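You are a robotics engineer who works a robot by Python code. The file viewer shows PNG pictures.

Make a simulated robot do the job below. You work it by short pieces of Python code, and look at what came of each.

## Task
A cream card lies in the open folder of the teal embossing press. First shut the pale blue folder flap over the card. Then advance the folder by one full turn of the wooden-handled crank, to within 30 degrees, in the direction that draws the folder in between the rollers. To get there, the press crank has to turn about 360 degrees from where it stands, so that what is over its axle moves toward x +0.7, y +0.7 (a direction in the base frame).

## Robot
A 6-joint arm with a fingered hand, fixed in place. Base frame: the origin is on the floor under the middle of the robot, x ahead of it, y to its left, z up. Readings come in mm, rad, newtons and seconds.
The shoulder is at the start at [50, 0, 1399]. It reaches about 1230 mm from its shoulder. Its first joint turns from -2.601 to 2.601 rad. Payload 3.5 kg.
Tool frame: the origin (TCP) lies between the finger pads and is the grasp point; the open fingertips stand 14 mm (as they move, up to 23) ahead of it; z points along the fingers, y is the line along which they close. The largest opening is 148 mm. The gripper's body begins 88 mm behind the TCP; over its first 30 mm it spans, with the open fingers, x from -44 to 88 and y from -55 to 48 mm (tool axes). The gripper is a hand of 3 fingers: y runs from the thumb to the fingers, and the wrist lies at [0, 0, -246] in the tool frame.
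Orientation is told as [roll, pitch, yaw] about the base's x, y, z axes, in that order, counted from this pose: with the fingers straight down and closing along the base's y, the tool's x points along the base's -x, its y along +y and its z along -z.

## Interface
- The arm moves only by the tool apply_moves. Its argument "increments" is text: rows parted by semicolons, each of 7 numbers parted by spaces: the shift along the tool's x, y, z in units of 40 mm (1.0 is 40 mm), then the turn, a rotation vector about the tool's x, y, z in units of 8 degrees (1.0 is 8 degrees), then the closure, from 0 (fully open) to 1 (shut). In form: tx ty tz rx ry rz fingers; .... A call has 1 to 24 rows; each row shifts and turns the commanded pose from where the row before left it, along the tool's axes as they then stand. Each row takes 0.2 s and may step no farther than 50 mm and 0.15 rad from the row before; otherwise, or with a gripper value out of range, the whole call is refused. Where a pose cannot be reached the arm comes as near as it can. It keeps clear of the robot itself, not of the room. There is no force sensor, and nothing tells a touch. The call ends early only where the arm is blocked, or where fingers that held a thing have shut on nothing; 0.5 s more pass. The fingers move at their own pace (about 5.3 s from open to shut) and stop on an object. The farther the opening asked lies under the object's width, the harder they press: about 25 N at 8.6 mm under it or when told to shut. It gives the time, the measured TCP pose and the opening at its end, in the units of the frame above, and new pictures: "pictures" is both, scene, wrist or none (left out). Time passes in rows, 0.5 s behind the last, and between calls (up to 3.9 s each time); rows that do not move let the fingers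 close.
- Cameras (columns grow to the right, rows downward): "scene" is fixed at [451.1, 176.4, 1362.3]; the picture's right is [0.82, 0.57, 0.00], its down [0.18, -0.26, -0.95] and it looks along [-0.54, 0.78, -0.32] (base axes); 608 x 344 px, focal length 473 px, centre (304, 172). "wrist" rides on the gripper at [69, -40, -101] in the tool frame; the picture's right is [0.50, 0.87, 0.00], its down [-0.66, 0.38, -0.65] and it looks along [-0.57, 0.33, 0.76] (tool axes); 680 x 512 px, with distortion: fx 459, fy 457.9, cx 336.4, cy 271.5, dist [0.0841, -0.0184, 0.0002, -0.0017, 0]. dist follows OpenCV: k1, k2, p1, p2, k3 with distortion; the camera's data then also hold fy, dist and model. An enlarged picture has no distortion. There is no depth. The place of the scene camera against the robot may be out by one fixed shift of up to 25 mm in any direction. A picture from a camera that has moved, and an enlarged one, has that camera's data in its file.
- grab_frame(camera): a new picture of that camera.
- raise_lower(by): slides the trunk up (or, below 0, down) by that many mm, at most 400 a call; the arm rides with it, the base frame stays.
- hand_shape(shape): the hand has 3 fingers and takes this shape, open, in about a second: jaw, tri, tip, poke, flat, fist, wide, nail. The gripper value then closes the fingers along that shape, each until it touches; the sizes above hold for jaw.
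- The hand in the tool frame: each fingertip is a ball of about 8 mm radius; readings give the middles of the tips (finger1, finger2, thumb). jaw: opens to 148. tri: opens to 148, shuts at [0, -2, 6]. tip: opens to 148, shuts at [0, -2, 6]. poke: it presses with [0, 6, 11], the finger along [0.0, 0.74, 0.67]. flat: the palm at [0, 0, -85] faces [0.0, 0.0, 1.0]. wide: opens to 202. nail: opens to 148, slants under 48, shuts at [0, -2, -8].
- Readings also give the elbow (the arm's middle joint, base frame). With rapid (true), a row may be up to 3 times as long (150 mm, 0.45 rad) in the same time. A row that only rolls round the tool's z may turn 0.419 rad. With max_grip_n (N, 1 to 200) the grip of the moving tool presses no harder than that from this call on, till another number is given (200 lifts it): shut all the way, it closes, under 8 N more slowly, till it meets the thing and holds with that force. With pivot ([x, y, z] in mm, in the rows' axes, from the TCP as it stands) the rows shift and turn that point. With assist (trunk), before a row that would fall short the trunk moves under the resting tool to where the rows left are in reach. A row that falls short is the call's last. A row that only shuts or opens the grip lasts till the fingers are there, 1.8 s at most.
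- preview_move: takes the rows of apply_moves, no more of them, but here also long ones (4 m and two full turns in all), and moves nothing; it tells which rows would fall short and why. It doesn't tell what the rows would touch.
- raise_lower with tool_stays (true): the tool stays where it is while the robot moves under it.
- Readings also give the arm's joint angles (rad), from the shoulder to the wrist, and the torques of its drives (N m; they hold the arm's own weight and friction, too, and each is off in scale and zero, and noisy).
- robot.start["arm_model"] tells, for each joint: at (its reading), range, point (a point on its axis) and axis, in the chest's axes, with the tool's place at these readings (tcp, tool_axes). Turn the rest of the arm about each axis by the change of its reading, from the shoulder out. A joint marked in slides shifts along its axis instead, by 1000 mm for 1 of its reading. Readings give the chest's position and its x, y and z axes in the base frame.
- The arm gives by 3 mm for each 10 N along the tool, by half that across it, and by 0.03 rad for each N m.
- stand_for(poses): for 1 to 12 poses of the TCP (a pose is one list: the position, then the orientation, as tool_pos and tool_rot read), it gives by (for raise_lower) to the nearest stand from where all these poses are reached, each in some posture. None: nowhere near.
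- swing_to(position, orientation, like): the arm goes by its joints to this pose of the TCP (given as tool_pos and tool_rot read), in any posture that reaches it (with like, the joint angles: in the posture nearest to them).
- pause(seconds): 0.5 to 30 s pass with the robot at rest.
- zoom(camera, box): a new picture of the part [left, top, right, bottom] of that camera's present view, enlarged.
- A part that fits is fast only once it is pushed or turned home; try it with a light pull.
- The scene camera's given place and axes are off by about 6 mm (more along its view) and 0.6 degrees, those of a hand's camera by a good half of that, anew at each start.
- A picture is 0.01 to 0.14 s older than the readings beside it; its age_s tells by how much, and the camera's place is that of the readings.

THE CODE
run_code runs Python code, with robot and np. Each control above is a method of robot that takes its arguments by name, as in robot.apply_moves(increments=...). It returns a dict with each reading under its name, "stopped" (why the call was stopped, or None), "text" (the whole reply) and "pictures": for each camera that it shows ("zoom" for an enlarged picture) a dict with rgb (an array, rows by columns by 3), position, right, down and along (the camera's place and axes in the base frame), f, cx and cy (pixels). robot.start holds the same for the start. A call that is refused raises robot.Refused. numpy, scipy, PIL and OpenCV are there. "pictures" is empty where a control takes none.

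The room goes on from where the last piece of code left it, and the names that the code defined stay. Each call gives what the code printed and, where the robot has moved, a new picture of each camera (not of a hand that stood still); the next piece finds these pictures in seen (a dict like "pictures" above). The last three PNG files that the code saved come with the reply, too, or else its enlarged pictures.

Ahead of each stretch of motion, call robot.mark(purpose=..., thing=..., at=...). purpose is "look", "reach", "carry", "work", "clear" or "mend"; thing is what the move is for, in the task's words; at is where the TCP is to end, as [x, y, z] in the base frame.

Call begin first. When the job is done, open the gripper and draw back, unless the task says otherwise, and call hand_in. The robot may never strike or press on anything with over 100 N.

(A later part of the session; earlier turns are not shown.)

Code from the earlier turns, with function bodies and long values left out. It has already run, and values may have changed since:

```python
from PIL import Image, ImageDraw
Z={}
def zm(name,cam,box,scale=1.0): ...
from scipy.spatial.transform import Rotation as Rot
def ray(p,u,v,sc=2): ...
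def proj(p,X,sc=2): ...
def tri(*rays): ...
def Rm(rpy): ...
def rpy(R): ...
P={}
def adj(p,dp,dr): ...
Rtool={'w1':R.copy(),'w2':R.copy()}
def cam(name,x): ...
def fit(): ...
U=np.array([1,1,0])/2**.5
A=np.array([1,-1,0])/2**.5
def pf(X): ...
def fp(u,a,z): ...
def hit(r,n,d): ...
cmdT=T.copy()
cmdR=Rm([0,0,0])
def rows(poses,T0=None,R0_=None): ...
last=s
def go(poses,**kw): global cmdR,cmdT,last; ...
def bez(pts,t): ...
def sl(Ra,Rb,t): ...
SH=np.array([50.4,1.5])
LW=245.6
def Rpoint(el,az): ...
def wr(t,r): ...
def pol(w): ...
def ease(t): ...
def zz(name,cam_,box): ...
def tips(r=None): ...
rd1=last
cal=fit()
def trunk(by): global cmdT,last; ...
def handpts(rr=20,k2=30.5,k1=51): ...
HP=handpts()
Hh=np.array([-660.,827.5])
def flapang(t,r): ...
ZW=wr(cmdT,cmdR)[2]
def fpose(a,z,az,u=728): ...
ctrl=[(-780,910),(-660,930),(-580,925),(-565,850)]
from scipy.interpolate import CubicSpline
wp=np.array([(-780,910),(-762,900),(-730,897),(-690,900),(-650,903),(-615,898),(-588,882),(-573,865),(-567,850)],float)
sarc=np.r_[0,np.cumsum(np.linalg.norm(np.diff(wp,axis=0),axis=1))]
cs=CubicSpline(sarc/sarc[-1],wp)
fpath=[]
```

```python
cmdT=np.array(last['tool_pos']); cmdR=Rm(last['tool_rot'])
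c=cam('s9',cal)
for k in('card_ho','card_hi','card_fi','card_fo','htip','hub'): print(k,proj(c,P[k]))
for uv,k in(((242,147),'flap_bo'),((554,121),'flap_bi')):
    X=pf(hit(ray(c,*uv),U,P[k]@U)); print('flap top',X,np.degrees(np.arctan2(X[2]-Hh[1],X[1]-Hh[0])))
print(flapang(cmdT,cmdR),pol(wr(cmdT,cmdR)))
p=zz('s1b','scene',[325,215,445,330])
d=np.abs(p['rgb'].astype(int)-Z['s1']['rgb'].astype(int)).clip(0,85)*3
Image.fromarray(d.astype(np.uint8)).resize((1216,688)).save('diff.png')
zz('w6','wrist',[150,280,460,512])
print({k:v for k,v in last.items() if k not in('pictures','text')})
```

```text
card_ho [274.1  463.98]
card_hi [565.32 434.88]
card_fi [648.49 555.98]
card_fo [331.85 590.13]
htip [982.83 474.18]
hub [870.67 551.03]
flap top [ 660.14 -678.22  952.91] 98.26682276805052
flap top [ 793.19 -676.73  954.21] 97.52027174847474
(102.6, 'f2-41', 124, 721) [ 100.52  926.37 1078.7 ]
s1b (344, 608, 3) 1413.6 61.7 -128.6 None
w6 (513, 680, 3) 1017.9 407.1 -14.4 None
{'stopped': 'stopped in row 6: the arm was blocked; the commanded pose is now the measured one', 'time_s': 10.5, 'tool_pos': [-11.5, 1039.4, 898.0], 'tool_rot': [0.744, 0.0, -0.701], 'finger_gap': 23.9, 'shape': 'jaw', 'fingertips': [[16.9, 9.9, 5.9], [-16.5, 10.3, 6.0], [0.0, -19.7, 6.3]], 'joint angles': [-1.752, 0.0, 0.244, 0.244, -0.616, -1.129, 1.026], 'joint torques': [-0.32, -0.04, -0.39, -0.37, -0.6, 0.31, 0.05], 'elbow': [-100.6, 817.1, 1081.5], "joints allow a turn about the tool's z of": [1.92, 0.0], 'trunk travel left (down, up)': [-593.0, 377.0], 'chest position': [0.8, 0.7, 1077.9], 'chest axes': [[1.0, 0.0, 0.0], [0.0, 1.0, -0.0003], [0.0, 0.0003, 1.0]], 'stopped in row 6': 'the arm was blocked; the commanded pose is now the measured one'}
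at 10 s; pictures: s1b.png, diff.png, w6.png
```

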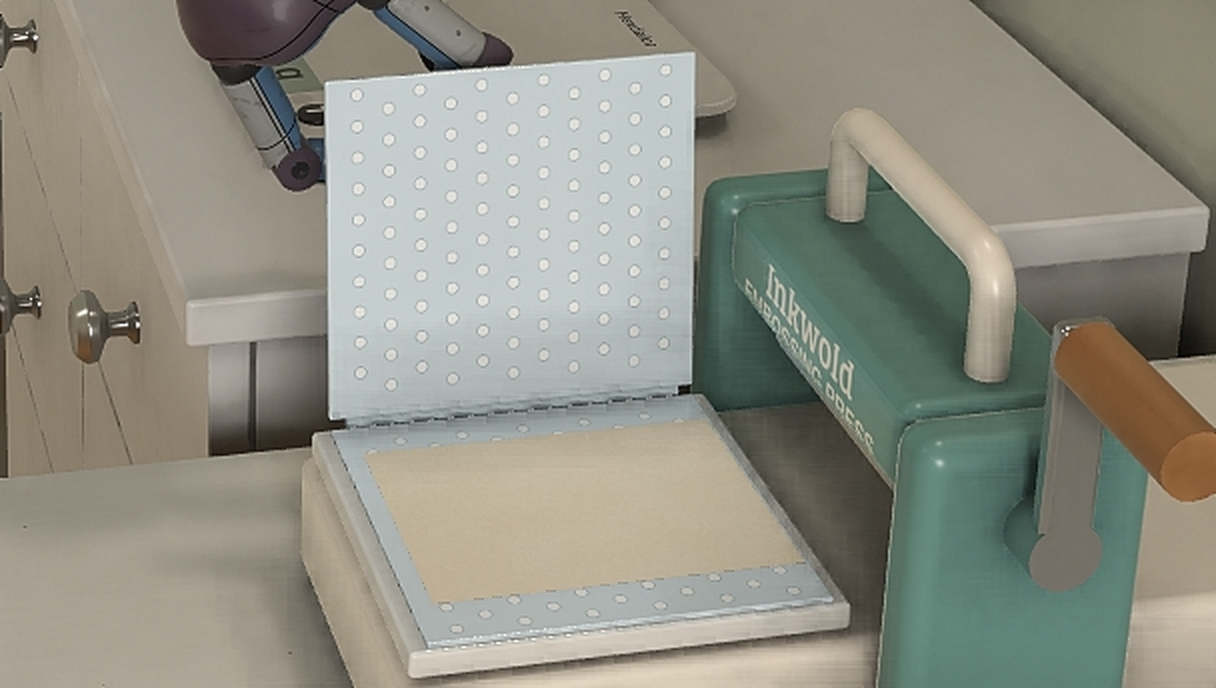

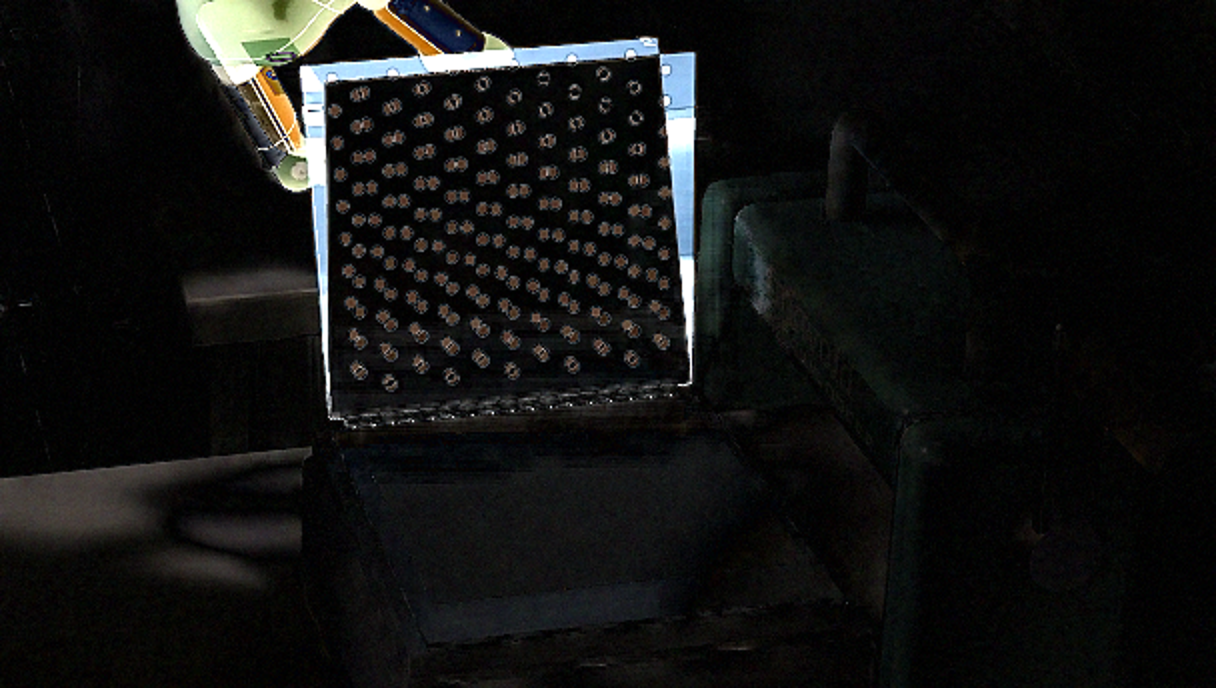

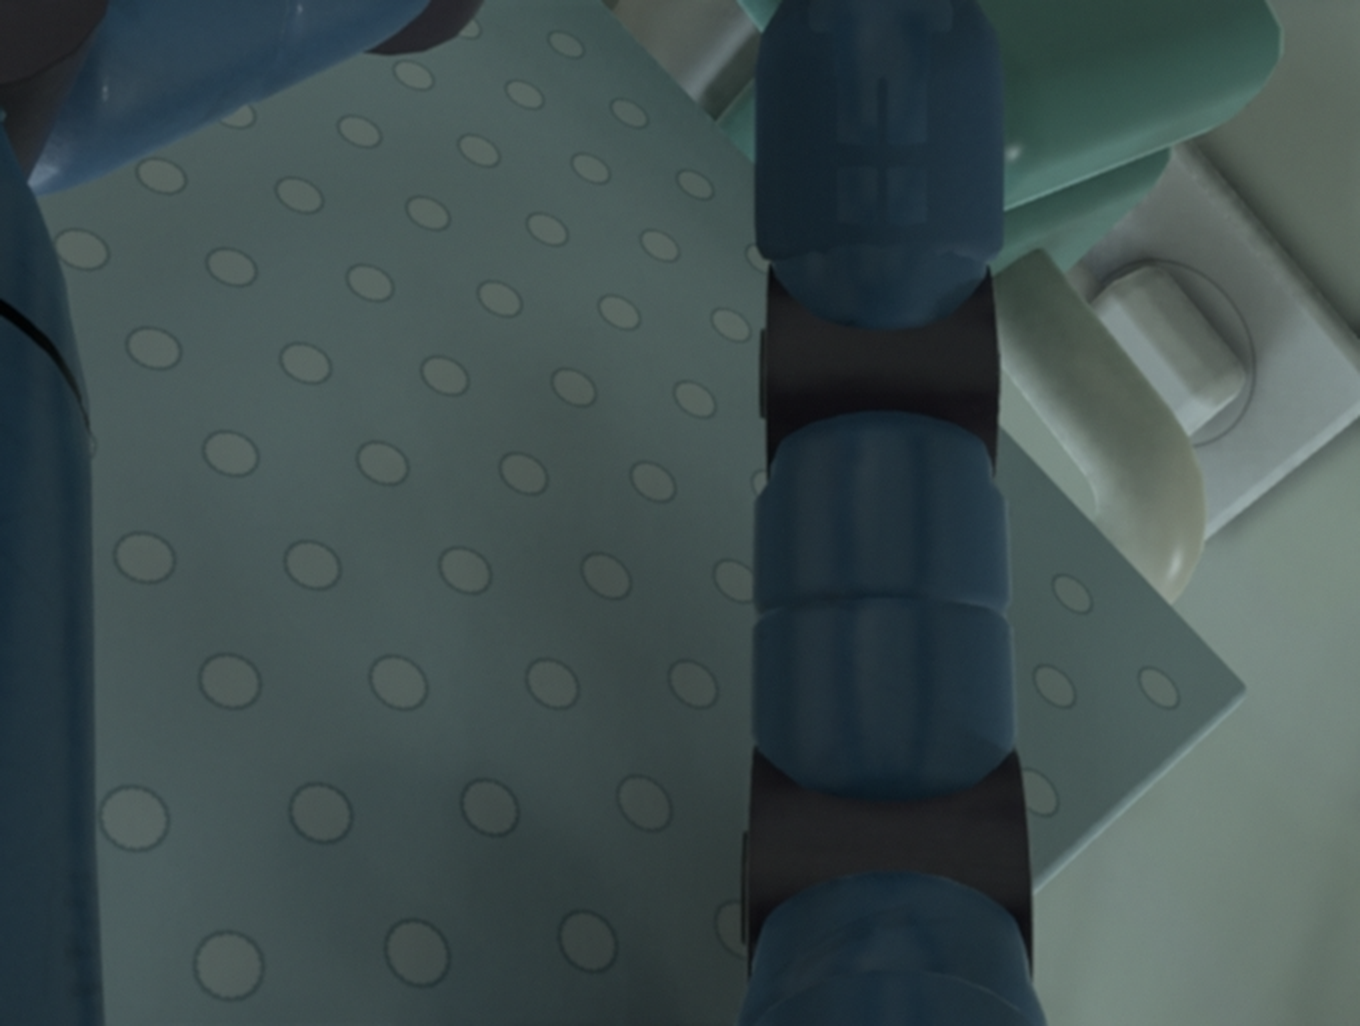

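```python
g=robot.grab_frame(camera='wrist'); print(g['text']); print({k:v for k,v in g.items() if k not in('pictures','text')})
print(g['pictures']['wrist']['position'],Z['w6']['position'])
off=Rtool['w4'].T@(Z['w4']['position']-np.array(rd1['tool_pos'])); print(off, cmdT+cmdR@off)
print(robot.preview_move(increments=rows(fpath[4:]))['text'])
zz('s10','scene',[200,110,400,250])
```

```text
taken
{'stopped': None, 'taken': ''}
[-127.7 1009.8  943.4] [-127.7 1009.8  943.4]
[  68.92  -40.34 -101.85] [-127.8  1008.46  945.62]
every row is in reach
fingertips at the last pose, as now bent (base frame): [[105.0, 934.0, 847.0], [135.0, 917.0, 847.0], [106.0, 901.0, 836.0]]
s10 (344, 608, 3) 1161.2 313.8 152.3 None
at 10 s; pictures: scene, wrist, s10.png
```

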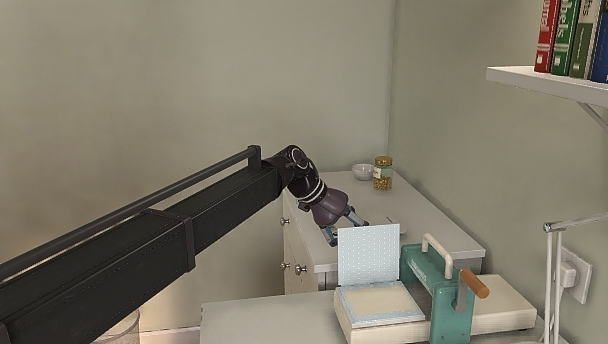

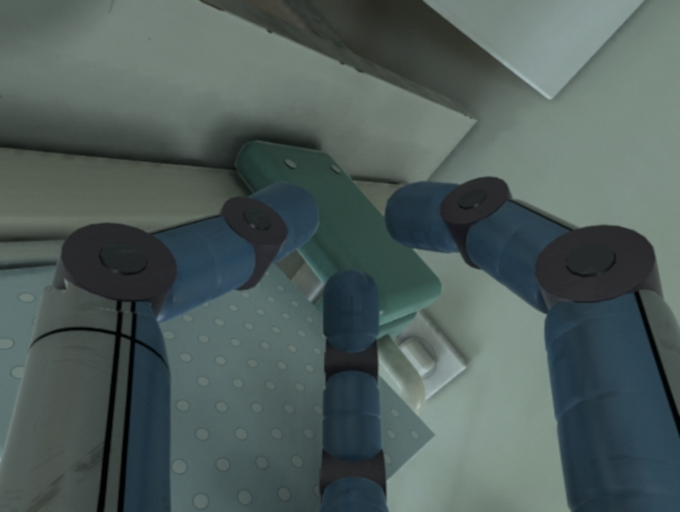

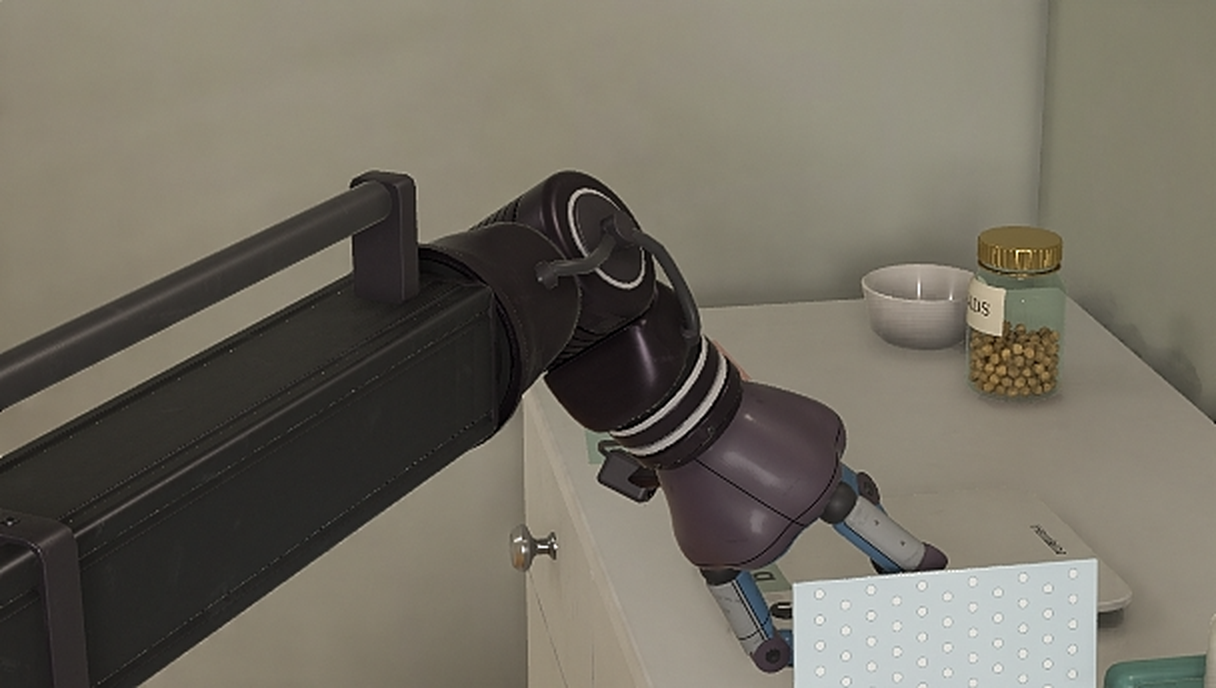

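```python
import re,ast
def sync():
    # recover the commanded pose from previews (nothing moves)
    global cmdT,cmdR
    rng=np.random.default_rng(0); Xs=[];Ys=[]
    for i in range(10):
        d=rng.uniform(-20,20,3) if i%2==0 else -d+rng.uniform(-.1,.1,3)
        t=robot.preview_move(increments='%.4f %.4f %.4f 0 0 0 0.84'%tuple(d))['text']
        f=np.array(ast.literal_eval(re.search(r'\(base frame\): (\[\[.*\]\])',t).group(1)))
        Xs.append(d*40+np.mean(last['fingertips'],0)); Ys.append(f.mean(0))
    Xs=np.array(Xs);Ys=np.array(Ys)
    Rr=Rot.align_vectors(Ys-Ys.mean(0),Xs-Xs.mean(0))[0].as_matrix(); Tt=Ys.mean(0)-Rr@Xs.mean(0)
    print('sync',Tt-cmdT,np.degrees(Rot.from_matrix(cmdR.T@Rr).as_rotvec()),np.abs(Ys-Xs@Rr.T-Tt).max(),pol(wr(Tt,Rr)))
    return Tt,Rr
cmdT,cmdR=sync()
fp2=[fpose(*cs(t),-3-12*t) for t in np.linspace(3.6/22,18/22,23)[1:]]
r=go(fp2); rd3=last
if r['stopped']: cmdT=np.array(last['tool_pos']); cmdR=Rm(last['tool_rot'])
zz('s9','scene',[320,200,500,335])
```

```text
sync [ 0.44 -0.32 -0.62] [ 0.08 -0.02  0.04] 0.4389269585024067 [ 100.49  926.21 1078.32]
time_s: 11.4
tool_pos: [-8.3, 1037.9, 896.4]
tool_rot: [0.74, -0.002, -0.701]
finger_gap: 23.9
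shape: jaw
fingertips: [[16.9, 9.9, 5.9], [-16.5, 10.3, 6.0], [0.0, -19.7, 6.3]]
joint angles: [-1.751, 0.0, 0.243, 0.243, -0.614, -1.127, 1.023]
joint torques: [-0.29, -0.08, -0.2, -0.07, -0.59, 0.32, 0.04]
elbow: [-97.4, 813.3, 1077.0]
joints allow a turn about the tool's z of: [1.92, 0.0]
trunk travel left (down, up): [-593.0, 377.0]
chest position: [0.8, 0.6, 1077.9]
chest axes: [[1.0, 0.0, 0.0], [0.0, 1.0, -0.0002], [0.0, 0.0002, 1.0]]
stopped in row 3: the arm was blocked (arm near the robot's body); the commanded pose is now the measured one
stopped stopped in row 3: the arm was blocked (arm near the robot's body); the commanded pose is now the measured one pf [ 728.04 -739.78  896.4 ] err [   0.04 -148.21   11.49] rot err [-4.37 -5.24  6.02]
s9 (344, 608, 3) 1204.2 33.9 -71.3 None
at 11 s; pictures: scene, wrist, s9.png
```

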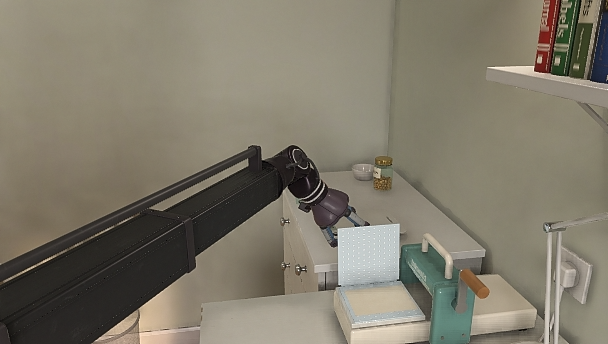

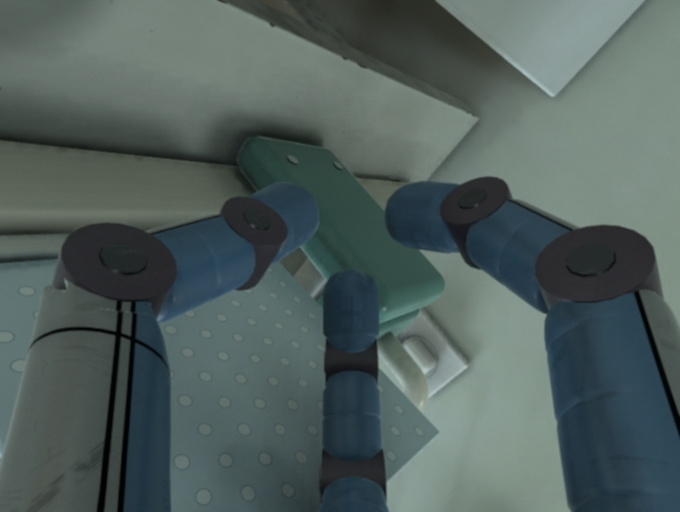

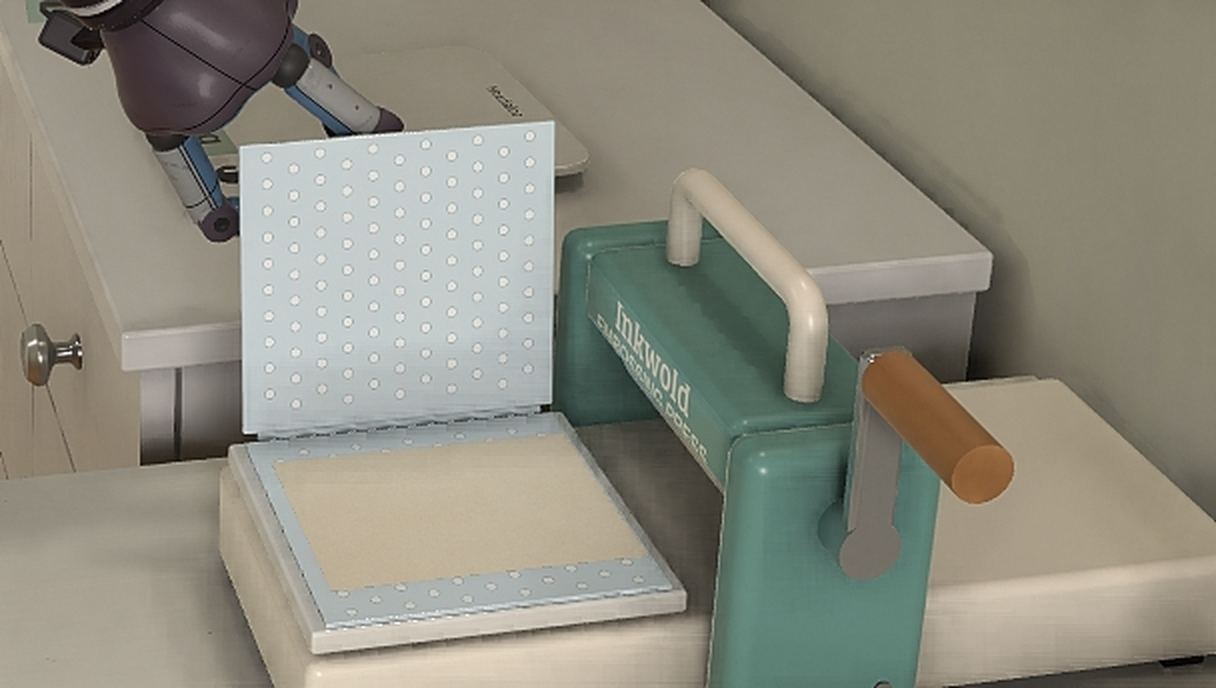

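```python
cmdT,cmdR=sync()
def pv(poses): return robot.preview_move(increments=rows(poses))['text'].split('\n')[0][:170]
Wc=wr(cmdT,cmdR); pc=pol(Wc)
def wpos(ang,rad,z=None): return np.array([SH[0]+rad*np.cos(np.radians(ang)),SH[1]+rad*np.sin(np.radians(ang)),Wc[2] if z is None else z])
for da in (-5,-2,-1,-.5,-.3,-.2,-.1,-.05,0,.05,.1,.3,1,2,3,4):
    print('ang',da,pv([(wpos(pc[0]+da,pc[1])+LW*cmdR[:,2],cmdR,.84)]))
for dr in (-50,-20,-10,-5,-2,2,5,20):
    print('rad',dr,pv([(wpos(pc[0],pc[1]+dr)+LW*cmdR[:,2],cmdR,.84)]))
for rz in (-5,-2,-1,-.3,.3,1):
    print('roll',rz,robot.preview_move(increments='0 0 0 0 0 %f 0.84'%rz)['text'].split('\n')[0][:170])
```

```text
sync [-0.21 -0.76  0.65] [-0.09  0.13  0.01] 0.4084892068069408 [ 100.34  923.74 1078.16]
ang -5 every row is in reach
ang -2 every row is in reach
ang -1 every row is in reach
ang -0.5 every row is in reach
ang -0.3 every row is in reach
ang -0.2 every row is in reach
ang -0.1 every row is in reach
ang -0.05 every row is in reach
ang 0 every row is in reach
ang 0.05 every row is in reach
ang 0.1 every row is in reach
ang 0.3 would fall short: row 1 (row 1: the arm would meet the robot's body; short by 5.0 mm and 0.0 rad; no clear posture reaches the last pose from here; with assist the robot 
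ang 1 would fall short: row 1 (row 1: the arm would meet the robot's body; short by 16.0 mm and 0.0 rad; no clear posture reaches the last pose from here; with assist the robot
ang 2 would fall short: row 1 (row 1: the arm would meet the robot's body; short by 32.0 mm and 0.0 rad; no clear posture reaches the last pose from here; with assist the robot
ang 3 would fall short: row 1 (row 1: the arm would meet the robot's body; short by 48.0 mm and 0.0 rad; no clear posture reaches the last pose from here; with assist the robot
ang 4 would fall short: row 1 (row 1: the arm would meet the robot's body; short by 64.0 mm and 0.0 rad; no clear posture reaches the last pose from here; with assist the robot
rad -50 would fall short: row 1 (row 1: the arm would meet the robot's body; short by 50.0 mm and 0.0 rad; no clear posture reaches the last pose from here; with assist the robot
rad -20 would fall short: row 1 (row 1: the arm would meet the robot's body; short by 20.0 mm and 0.0 rad; no clear posture reaches the last pose from here; with assist the robot
rad -10 would fall short: row 1 (row 1: the arm would meet the robot's body; short by 10.0 mm and 0.0 rad; no clear posture reaches the last pose from here; with assist the robot
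rad -5 would fall short: row 1 (row 1: the arm would meet the robot's body; short by 5.0 mm and 0.0 rad; no clear posture reaches the last pose from here; with assist the robot 
rad -2 every row is in reach
rad 2 every row is in reach
rad 5 would fall short: row 1 (row 1: the arm would meet the robot's body; short by 5.0 mm and 0.0 rad; another posture of the arm reaches the last pose; with assist the robot 
rad 20 would fall short: row 1 (row 1: the arm would meet the robot's body; short by 20.0 mm and 0.0 rad; another posture of the arm reaches the last pose; with assist the robot
roll -5 would fall short: row 1 (row 1: the arm would meet the robot's body; short by 0.0 mm and 0.698 rad; another posture of the arm reaches the last pose; with assist the robo
roll -2 would fall short: row 1 (row 1: the arm would meet the robot's body; short by 0.0 mm and 0.279 rad; another posture of the arm reaches the last pose; with assist the robo
roll -1 would fall short: row 1 (row 1: the arm would meet the robot's body; short by 0.0 mm and 0.14 rad; another posture of the arm reaches the last pose; with assist the robot
roll -0.3 every row is in reach
roll 0.3 every row is in reach
roll 1 would fall short: row 1 (row 1: the arm would meet the robot's body; short by 0.0 mm and 0.14 rad; another posture of the arm reaches the last pose; with assist the robot
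at 11 s; pictures: scene, wrist
```

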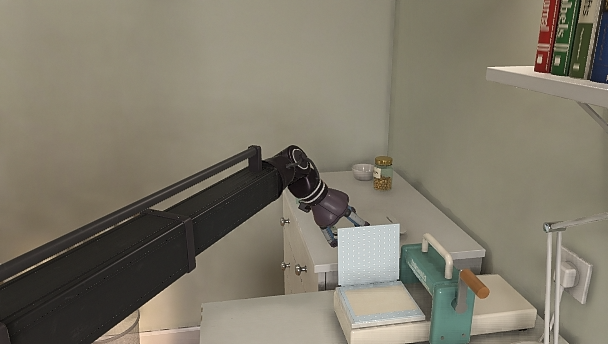

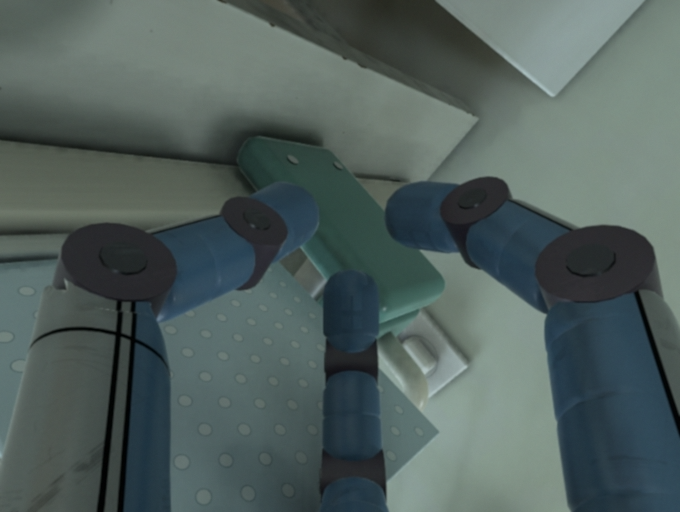

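```python
for ang in (100,99.8,99.5,99,98.5,98,97,96,95,92,90,85,80):
    a1=(wpos(ang,pc[1])+LW*cmdR[:,2],cmdR,.84); a2=(wpos(ang,pc[1]-20)+LW*cmdR[:,2],cmdR,.84)
    a0=(wpos(ang-3,pc[1])+LW*cmdR[:,2],cmdR,.84)
    print(ang,pv([a1,a2])[:100],'|',pv([a0,a1])[:100])
a0=(wpos(90,pc[1])+LW*cmdR[:,2],cmdR,.84)
print(pv([a0]+[(wpos(a,pc[1])+LW*cmdR[:,2],cmdR,.84) for a in np.arange(95,105,.5)]))
```

```text
100 every row is in reach | every row is in reach
99.8 every row is in reach | every row is in reach
99.5 every row is in reach | every row is in reach
99 every row is in reach | every row is in reach
98.5 every row is in reach | every row is in reach
98 every row is in reach | every row is in reach
97 every row is in reach | every row is in reach
96 every row is in reach | every row is in reach
95 every row is in reach | every row is in reach
92 every row is in reach | every row is in reach
90 every row is in reach | every row is in reach
85 every row is in reach | every row is in reach
80 every row is in reach | every row is in reach
would fall short: row 14, 15, 16, 17, 18, 19, 20, 21 (row 14: the arm would meet the robot's body; short by 11.0 mm and 0.0 rad; no clear posture reaches the last pose fr
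at 11 s; pictures: scene, wrist
```

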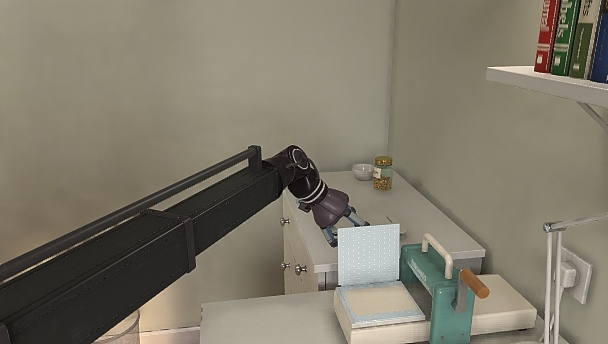

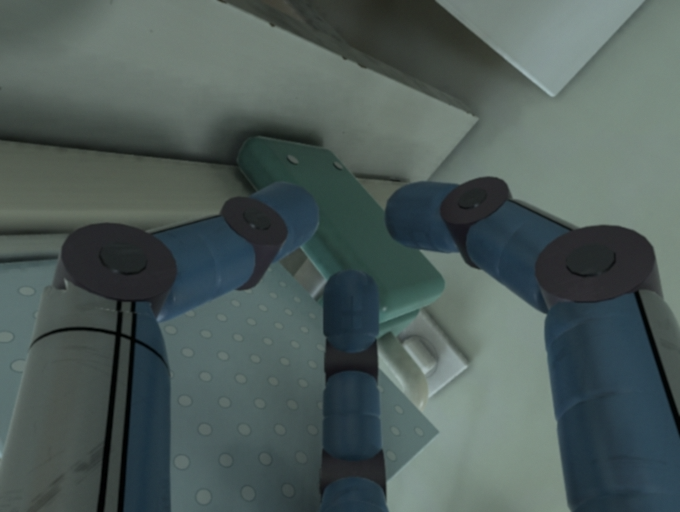

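```python
def pvf(poses): return robot.preview_move(increments=rows(poses))['text'].split('\n')[0][:260]
for t0 in np.arange(4.0,8.0,0.5):
    ts=np.linspace(t0,t0+0.5,24)/22
    print(t0,pvf([fpose(*cs(t),-3-12*t) for t in ts]))
for a0 in np.arange(100.3,98,-0.48):
    print(round(a0,2),pvf([(wpos(a,pc[1])+LW*cmdR[:,2],cmdR,.84) for a in np.linspace(a0,a0-.48,24)]))
```

```text
4.0 every row is in reach
4.5 every row is in reach
5.0 every row is in reach
5.5 every row is in reach
6.0 every row is in reach
6.5 every row is in reach
7.0 every row is in reach
7.5 every row is in reach
100.3 every row is in reach
99.82 every row is in reach
99.34 every row is in reach
98.86 every row is in reach
98.38 every row is in reach
at 11 s; pictures: scene, wrist
```

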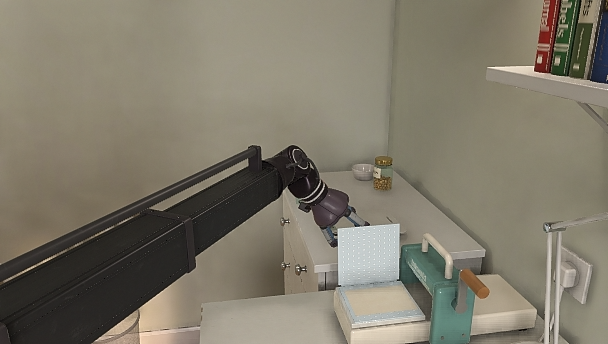

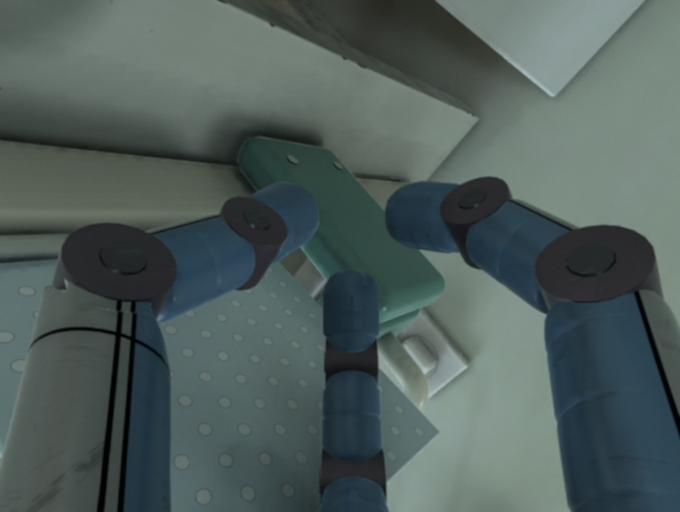

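```python
zz('w7','wrist',[330,380,500,508])
zz('s11','scene',[325,200,426,257])
zz('w8','wrist',[0,200,330,448])
c=cam('w6',cal); X=pf(hit(ray(c,1245,688),U,793.2)); print(X)
X,e=tri(ray(c,1245,688),ray(cam('s1b',cal),695,52)); print(pf(X),e)
for nm,p,ra in HP:
    if nm in('f2-41','f2-88','th-41','f26','th6'): print(nm,pf(cmdT+cmdR@p))
print(proj(cam('s11',cal),cmdT+cmdR@np.array([-44.2,25.5,-41.6])))
```

```text
w7 (513, 680, 3) 1859.0 25.6 -431.1 None
s11 (344, 608, 3) 2844.8 -126.4 -168.1 None
w8 (513, 680, 3) 956.1 682.7 148.9 None
[ 793.2  -680.88  951.42]
[ 794.85 -680.    952.04] [0.6, 0.6]
f2-88 [ 685.35 -701.89  975.12]
f2-41 [ 721.87 -694.6   944.96]
f2-41 [ 721.87 -694.6   944.96]
f26 [ 740.22 -723.11  899.38]
th-41 [ 661.89 -733.76  893.28]
th-41 [ 661.89 -733.76  893.28]
th6 [ 716.69 -738.47  879.12]
[473.29 322.97]
at 11 s; pictures: w7.png, s11.png, w8.png
```

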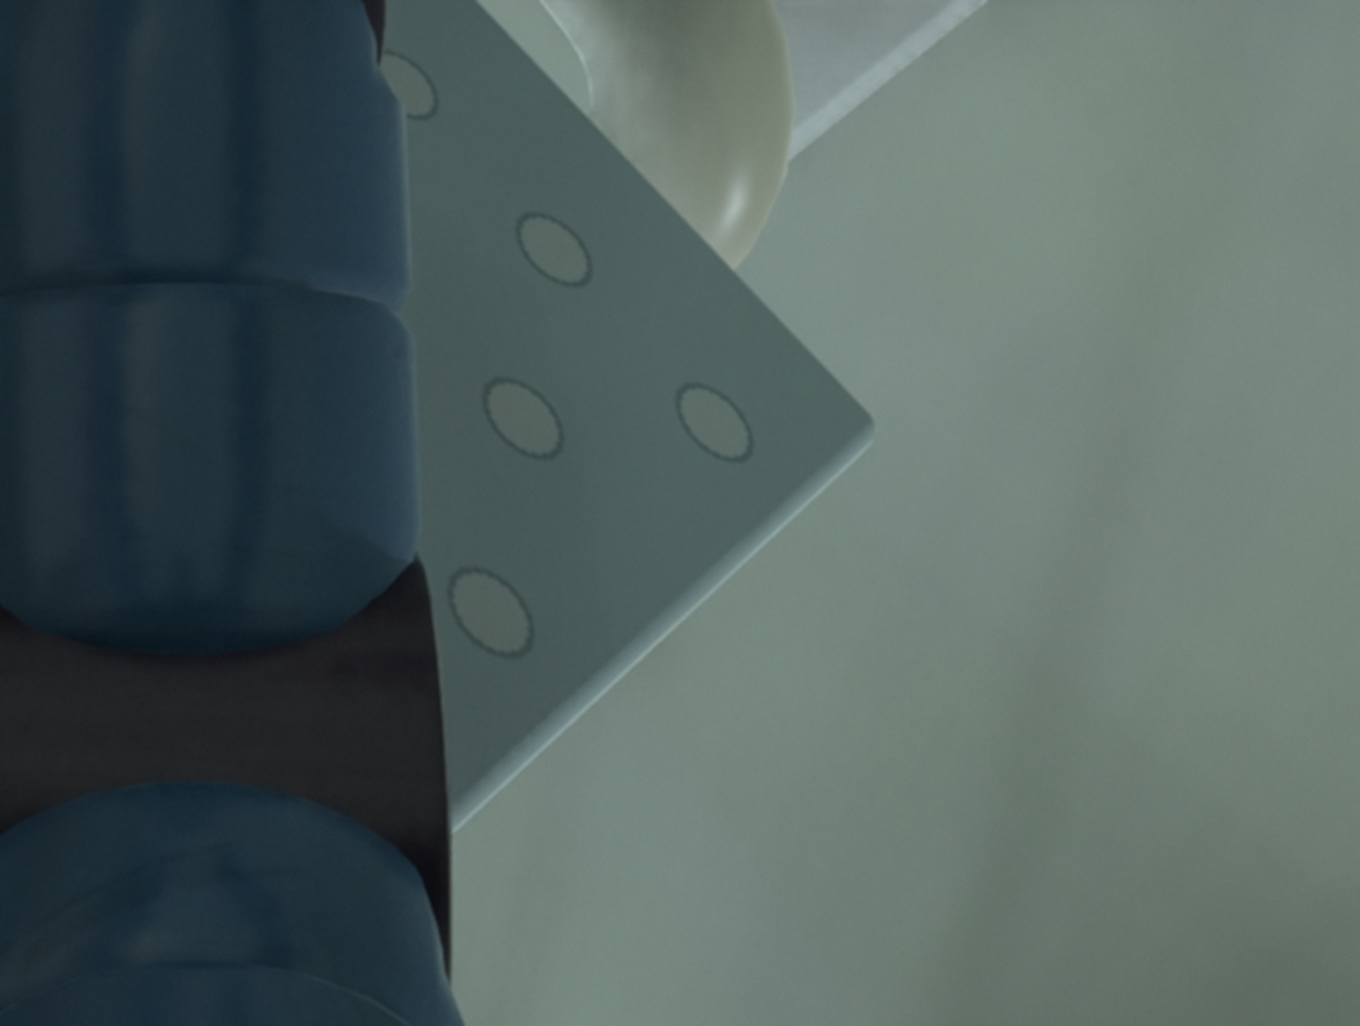

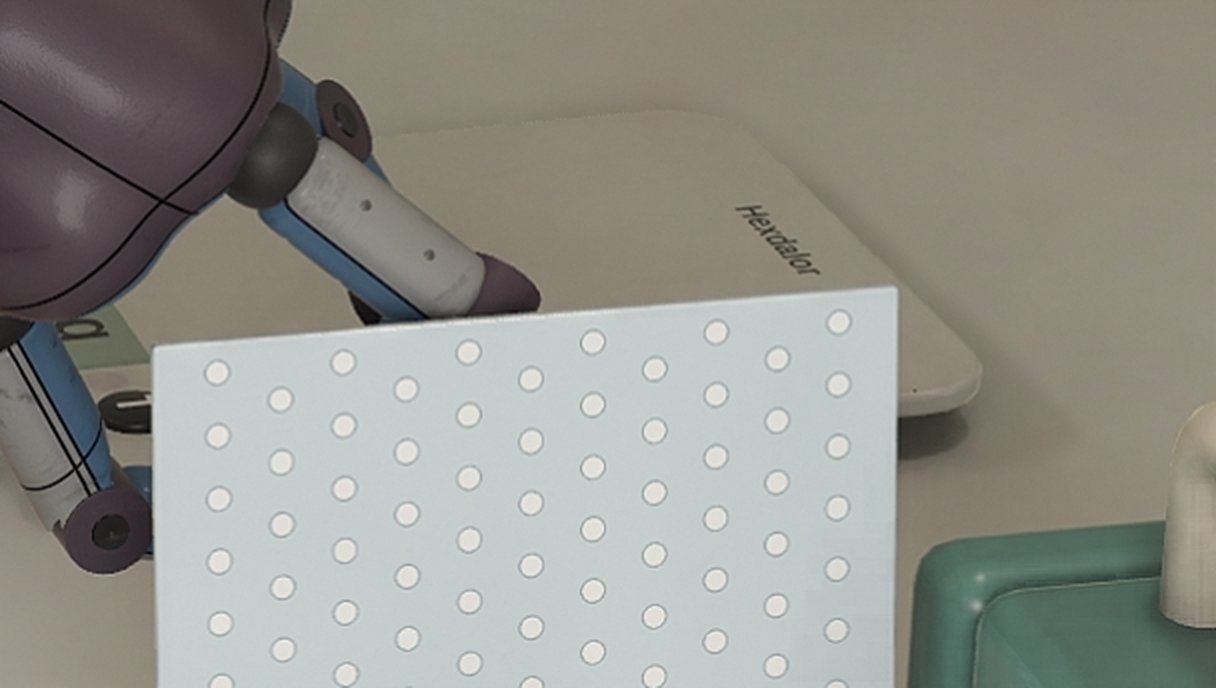

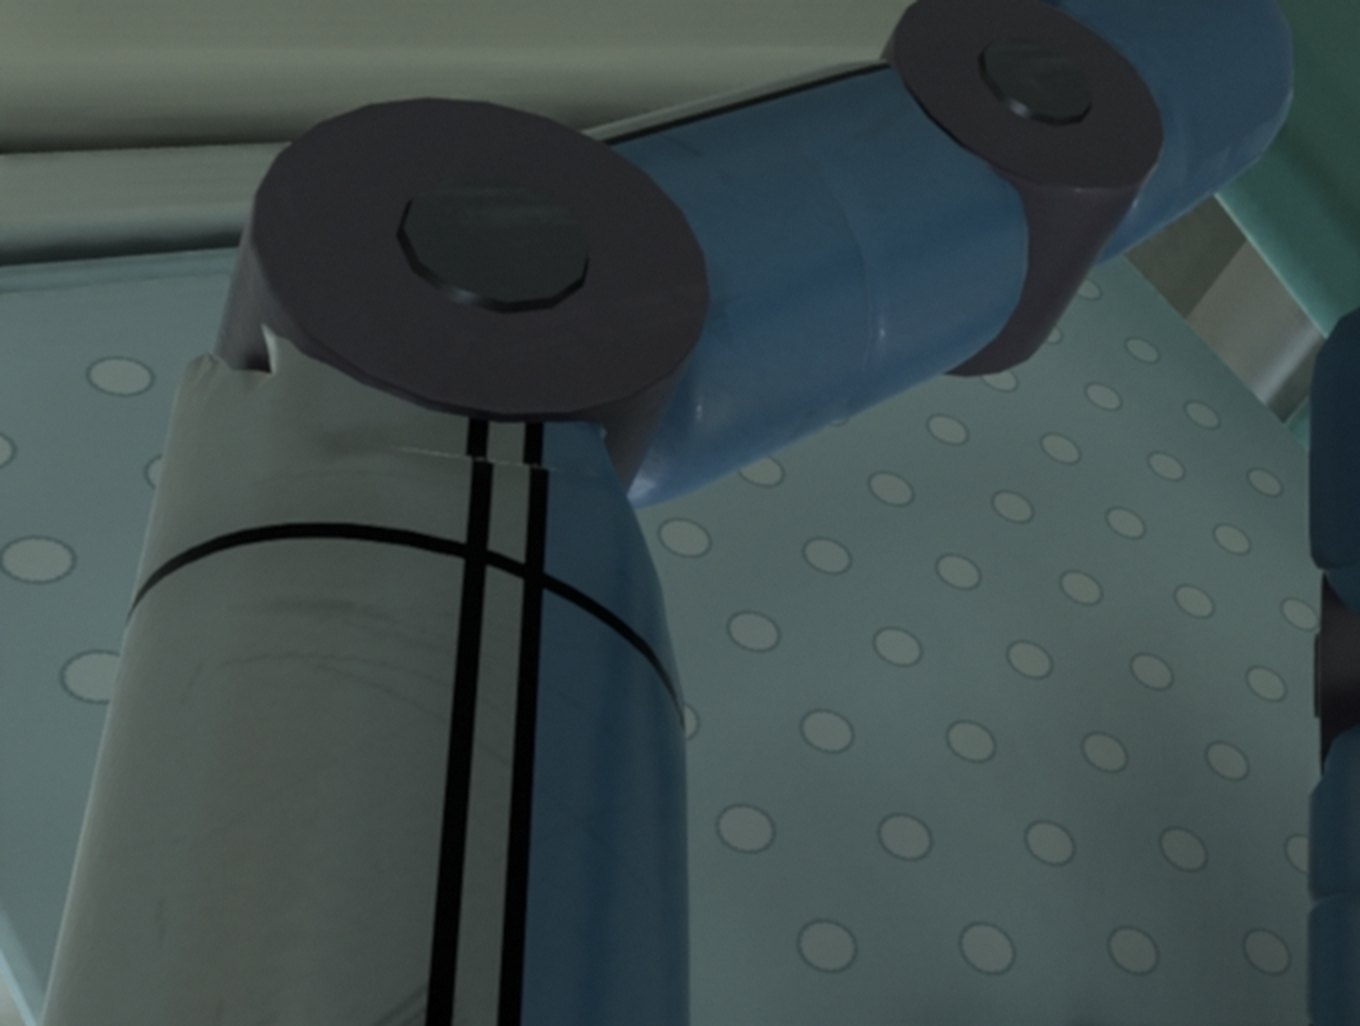

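```python
def wp_(a,rad): return (wpos(a,rad)+LW*cmdR[:,2],cmdR,.84)
for a0 in np.arange(100.3,98.9,-0.24):
    print(round(a0,2),pvf([wp_(a,pc[1]-(25 if i%2 else 0)) for i,a in enumerate(np.linspace(a0,a0-.23,24))])[:200])
for r0 in (922,916,910,904):
    print(r0,pvf([wp_(99.9 if i%2 else 98.9,rr) for i,rr in enumerate(np.linspace(r0,r0-5.75,24))])[:200])
```

```text
100.3 every row is in reach
100.06 every row is in reach
99.82 every row is in reach
99.58 every row is in reach
99.34 every row is in reach
99.1 every row is in reach
922 every row is in reach
916 every row is in reach
910 every row is in reach
904 every row is in reach
at 11 s; pictures: scene, wrist
```

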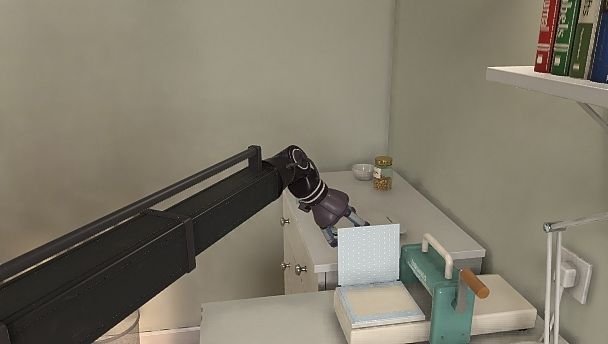

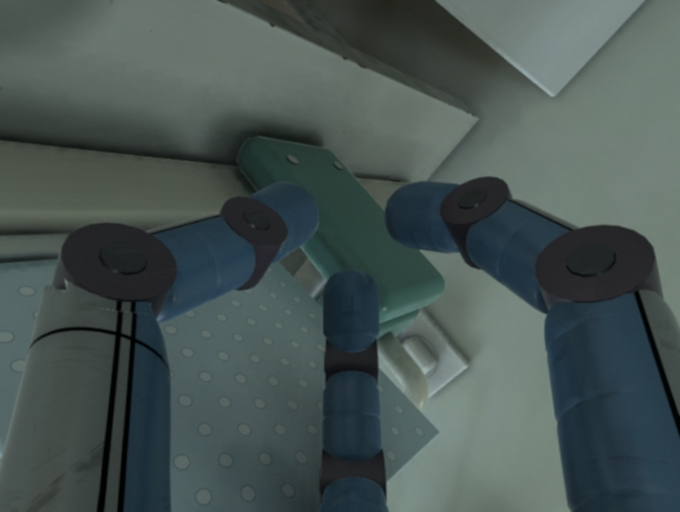

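```python
def go2(poses,**kw):
    global cmdT,cmdR
    r=go(poses,**kw)
    if r['stopped']:
        cmdT=np.array(last['tool_pos']); cmdR=Rm(last['tool_rot']); cmdT,cmdR=sync()
    return r
r=go2([fpose(*cs(t),-3-12*t) for t in np.array([4.6,5.0])/22])
zz('s9','scene',[320,200,500,335])
```

```text
time_s: 12.3
tool_pos: [-6.7, 1035.3, 897.3]
tool_rot: [0.738, -0.002, -0.698]
finger_gap: 23.9
shape: jaw
fingertips: [[16.9, 9.9, 5.9], [-16.5, 10.3, 6.0], [0.0, -19.7, 6.3]]
joint angles: [-1.747, 0.0, 0.243, 0.243, -0.611, -1.126, 1.018]
joint torques: [-0.3, -0.07, -0.39, -0.45, -0.57, 0.33, 0.04]
elbow: [-97.5, 814.3, 1079.8]
joints allow a turn about the tool's z of: [1.92, 0.0]
trunk travel left (down, up): [-593.0, 377.0]
chest position: [0.8, 0.6, 1077.9]
chest axes: [[1.0, 0.0, 0.0], [0.0, 1.0, -0.0002], [0.0, 0.0002, 1.0]]
stopped in row 2: the arm was blocked (arm near the robot's body); the commanded pose is now the measured one
stopped stopped in row 2: the arm was blocked (arm near the robot's body); the commanded pose is now the measured one pf [ 727.33 -736.81  897.3 ] err [-0.67 -8.3   0.25] rot err [ 0.12 -0.57  0.45]
sync [ 0.66  0.28 -0.51] [-0.12  0.06  0.05] 0.42201223511324315 [ 100.18  921.78 1078.14]
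s9 (344, 608, 3) 1204.2 33.9 -71.3 None
at 12 s; pictures: scene, wrist, s9.png
```

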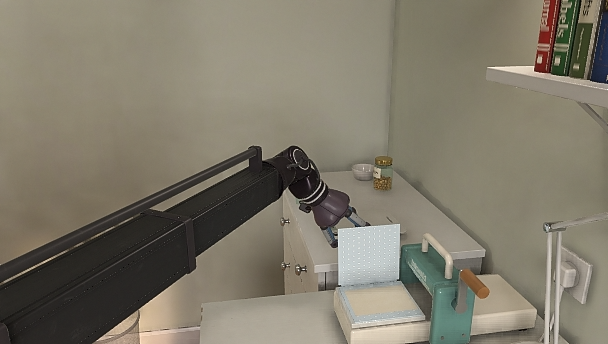

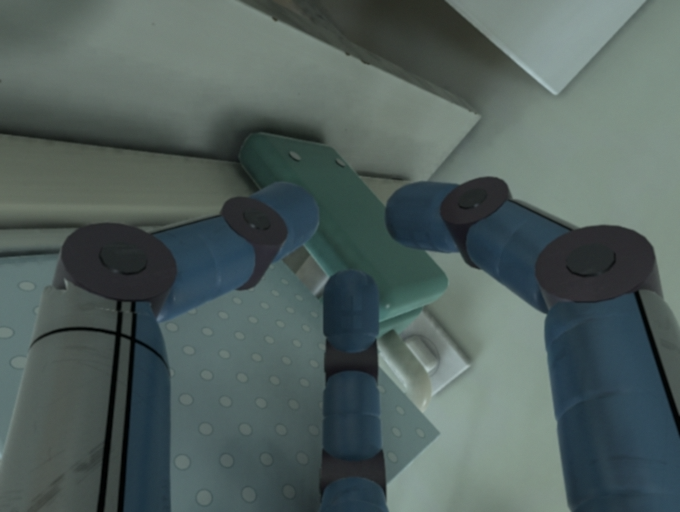

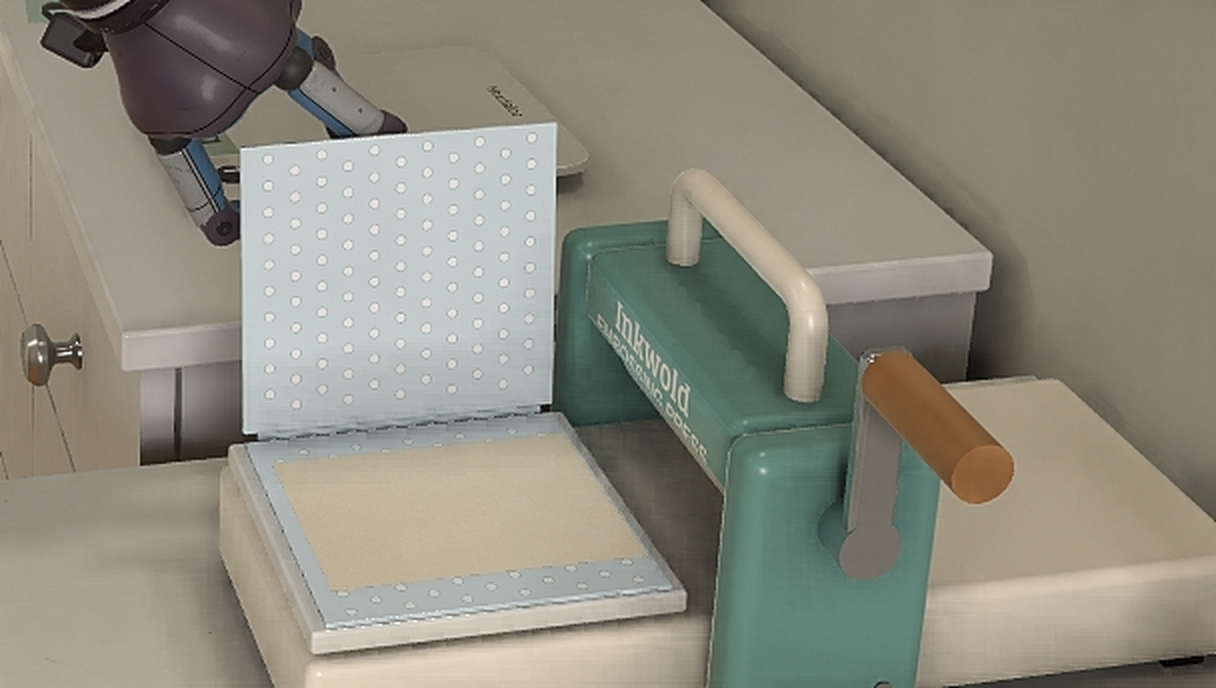

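```python
from scipy.optimize import brentq
Wc=wr(cmdT,cmdR); pc=pol(Wc); ZW=Wc[2]
def swpose(u,a,z,rad):
    t=fp(u,a,z); el=np.arcsin((ZW-z)/LW); h=LW*np.cos(el)
    a0=pol(t)[0]
    ang=brentq(lambda an:np.linalg.norm((t-wpos(an,rad))[:2])-h,a0,a0+25)
    d=t-wpos(ang,rad); return (t,Rpoint(el,np.arctan2(d@A,d@U)),0.84)
u0=pf(cmdT)[0]; fp3=[]
for i,t in enumerate(np.linspace(4.25/22,1,21)[1:]):
    q=cs(t); f=(i+1)/20
    fp3.append(swpose(u0+16*(1-np.exp(-f*6)),q[0],q[1],pc[1]+0.5+0.15*(i+1)))
    pr=fp3[-2][1] if i else cmdR
    print(i+1,pf(fp3[-1][0]),flapang(*fp3[-1][:2]),pol(wr(*fp3[-1][:2])),round(float(np.linalg.norm(Rot.from_matrix(pr.T@fp3[-1][1]).as_rotvec())),3),round(max(pf(fp3[-1][0]+fp3[-1][1]@p)[0]+ra for _,p,ra in HP)))
print(pvf(fp3))
```

```text
1 [ 732.14 -727.    897.1 ] (95.3, 'f2-41', 120, 725) [  99.96  922.43 1078.14] 0.049 753
2 [ 735.21 -717.34  897.59] (90.9, 'f2-41', 119, 725) [  99.78  922.58 1078.14] 0.049 755
3 [ 737.49 -707.75  898.3 ] (86.5, 'f2-41', 119, 725) [  99.65  922.73 1078.14] 0.051 758
4 [ 739.17 -698.2   899.17] (82.3, 'f2-41', 120, 724) [  99.54  922.88 1078.14] 0.052 761
5 [ 740.42 -688.67  900.14] (78.3, 'f2-41', 121, 723) [  99.44  923.03 1078.14] 0.052 763
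6 [ 741.35 -679.12  901.15] (74.5, 'f2-41', 123, 722) [  99.33  923.18 1078.14] 0.051 765
7 [ 742.03 -669.55  902.05] (70.8, 'f2-41', 126, 720) [  99.2   923.33 1078.14] 0.05 766
8 [ 742.54 -659.94  902.71] (67.6, 'f2-41', 129, 719) [  99.04  923.48 1078.14] 0.049 767
9 [ 742.92 -650.28  903.  ] (62.2, 'f26', 84, 747) [  98.83  923.63 1078.14] 0.048 768
10 [ 743.2  -640.57  902.76] (56.4, 'f26', 88, 747) [  98.57  923.78 1078.14] 0.047 769
11 [ 743.4  -630.92  901.8 ] (50.9, 'f26', 92, 746) [  98.24  923.93 1078.14] 0.045 770
12 [ 743.56 -621.46  899.95] (45.7, 'f26', 96, 745) [  97.84  924.08 1078.14] 0.045 770
13 [ 743.67 -612.33  897.  ] (40.6, 'f26', 99, 745) [  97.35  924.23 1078.14] 0.045 771
14 [ 743.75 -603.63  892.89] (35.2, 'th6', 69, 734) [  96.78  924.38 1078.14] 0.047 771
15 [ 743.81 -595.41  887.76] (28.6, 'th6', 72, 734) [  96.11  924.53 1078.14] 0.05 774
16 [ 743.86 -587.74  881.78] (22.4, 'th6', 75, 734) [  95.35  924.68 1078.14] 0.055 777
17 [ 743.9  -580.72  875.06] (16.4, 'th6', 78, 734) [  94.5   924.83 1078.14] 0.06 780
18 [ 743.92 -574.67  867.58] (10.8, 'th6', 80, 733) [  93.53  924.98 1078.14] 0.066 784
19 [ 743.94 -569.98  859.25] (5.2, 'th6', 82, 733) [  92.4   925.13 1078.14] 0.077 787
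20 [ 743.95 -567.    850.  ] (-0.3, 'th6', 82, 732) [  91.    925.28 1078.14] 0.095 791
every row is in reach
at 12 s; pictures: scene, wrist
```

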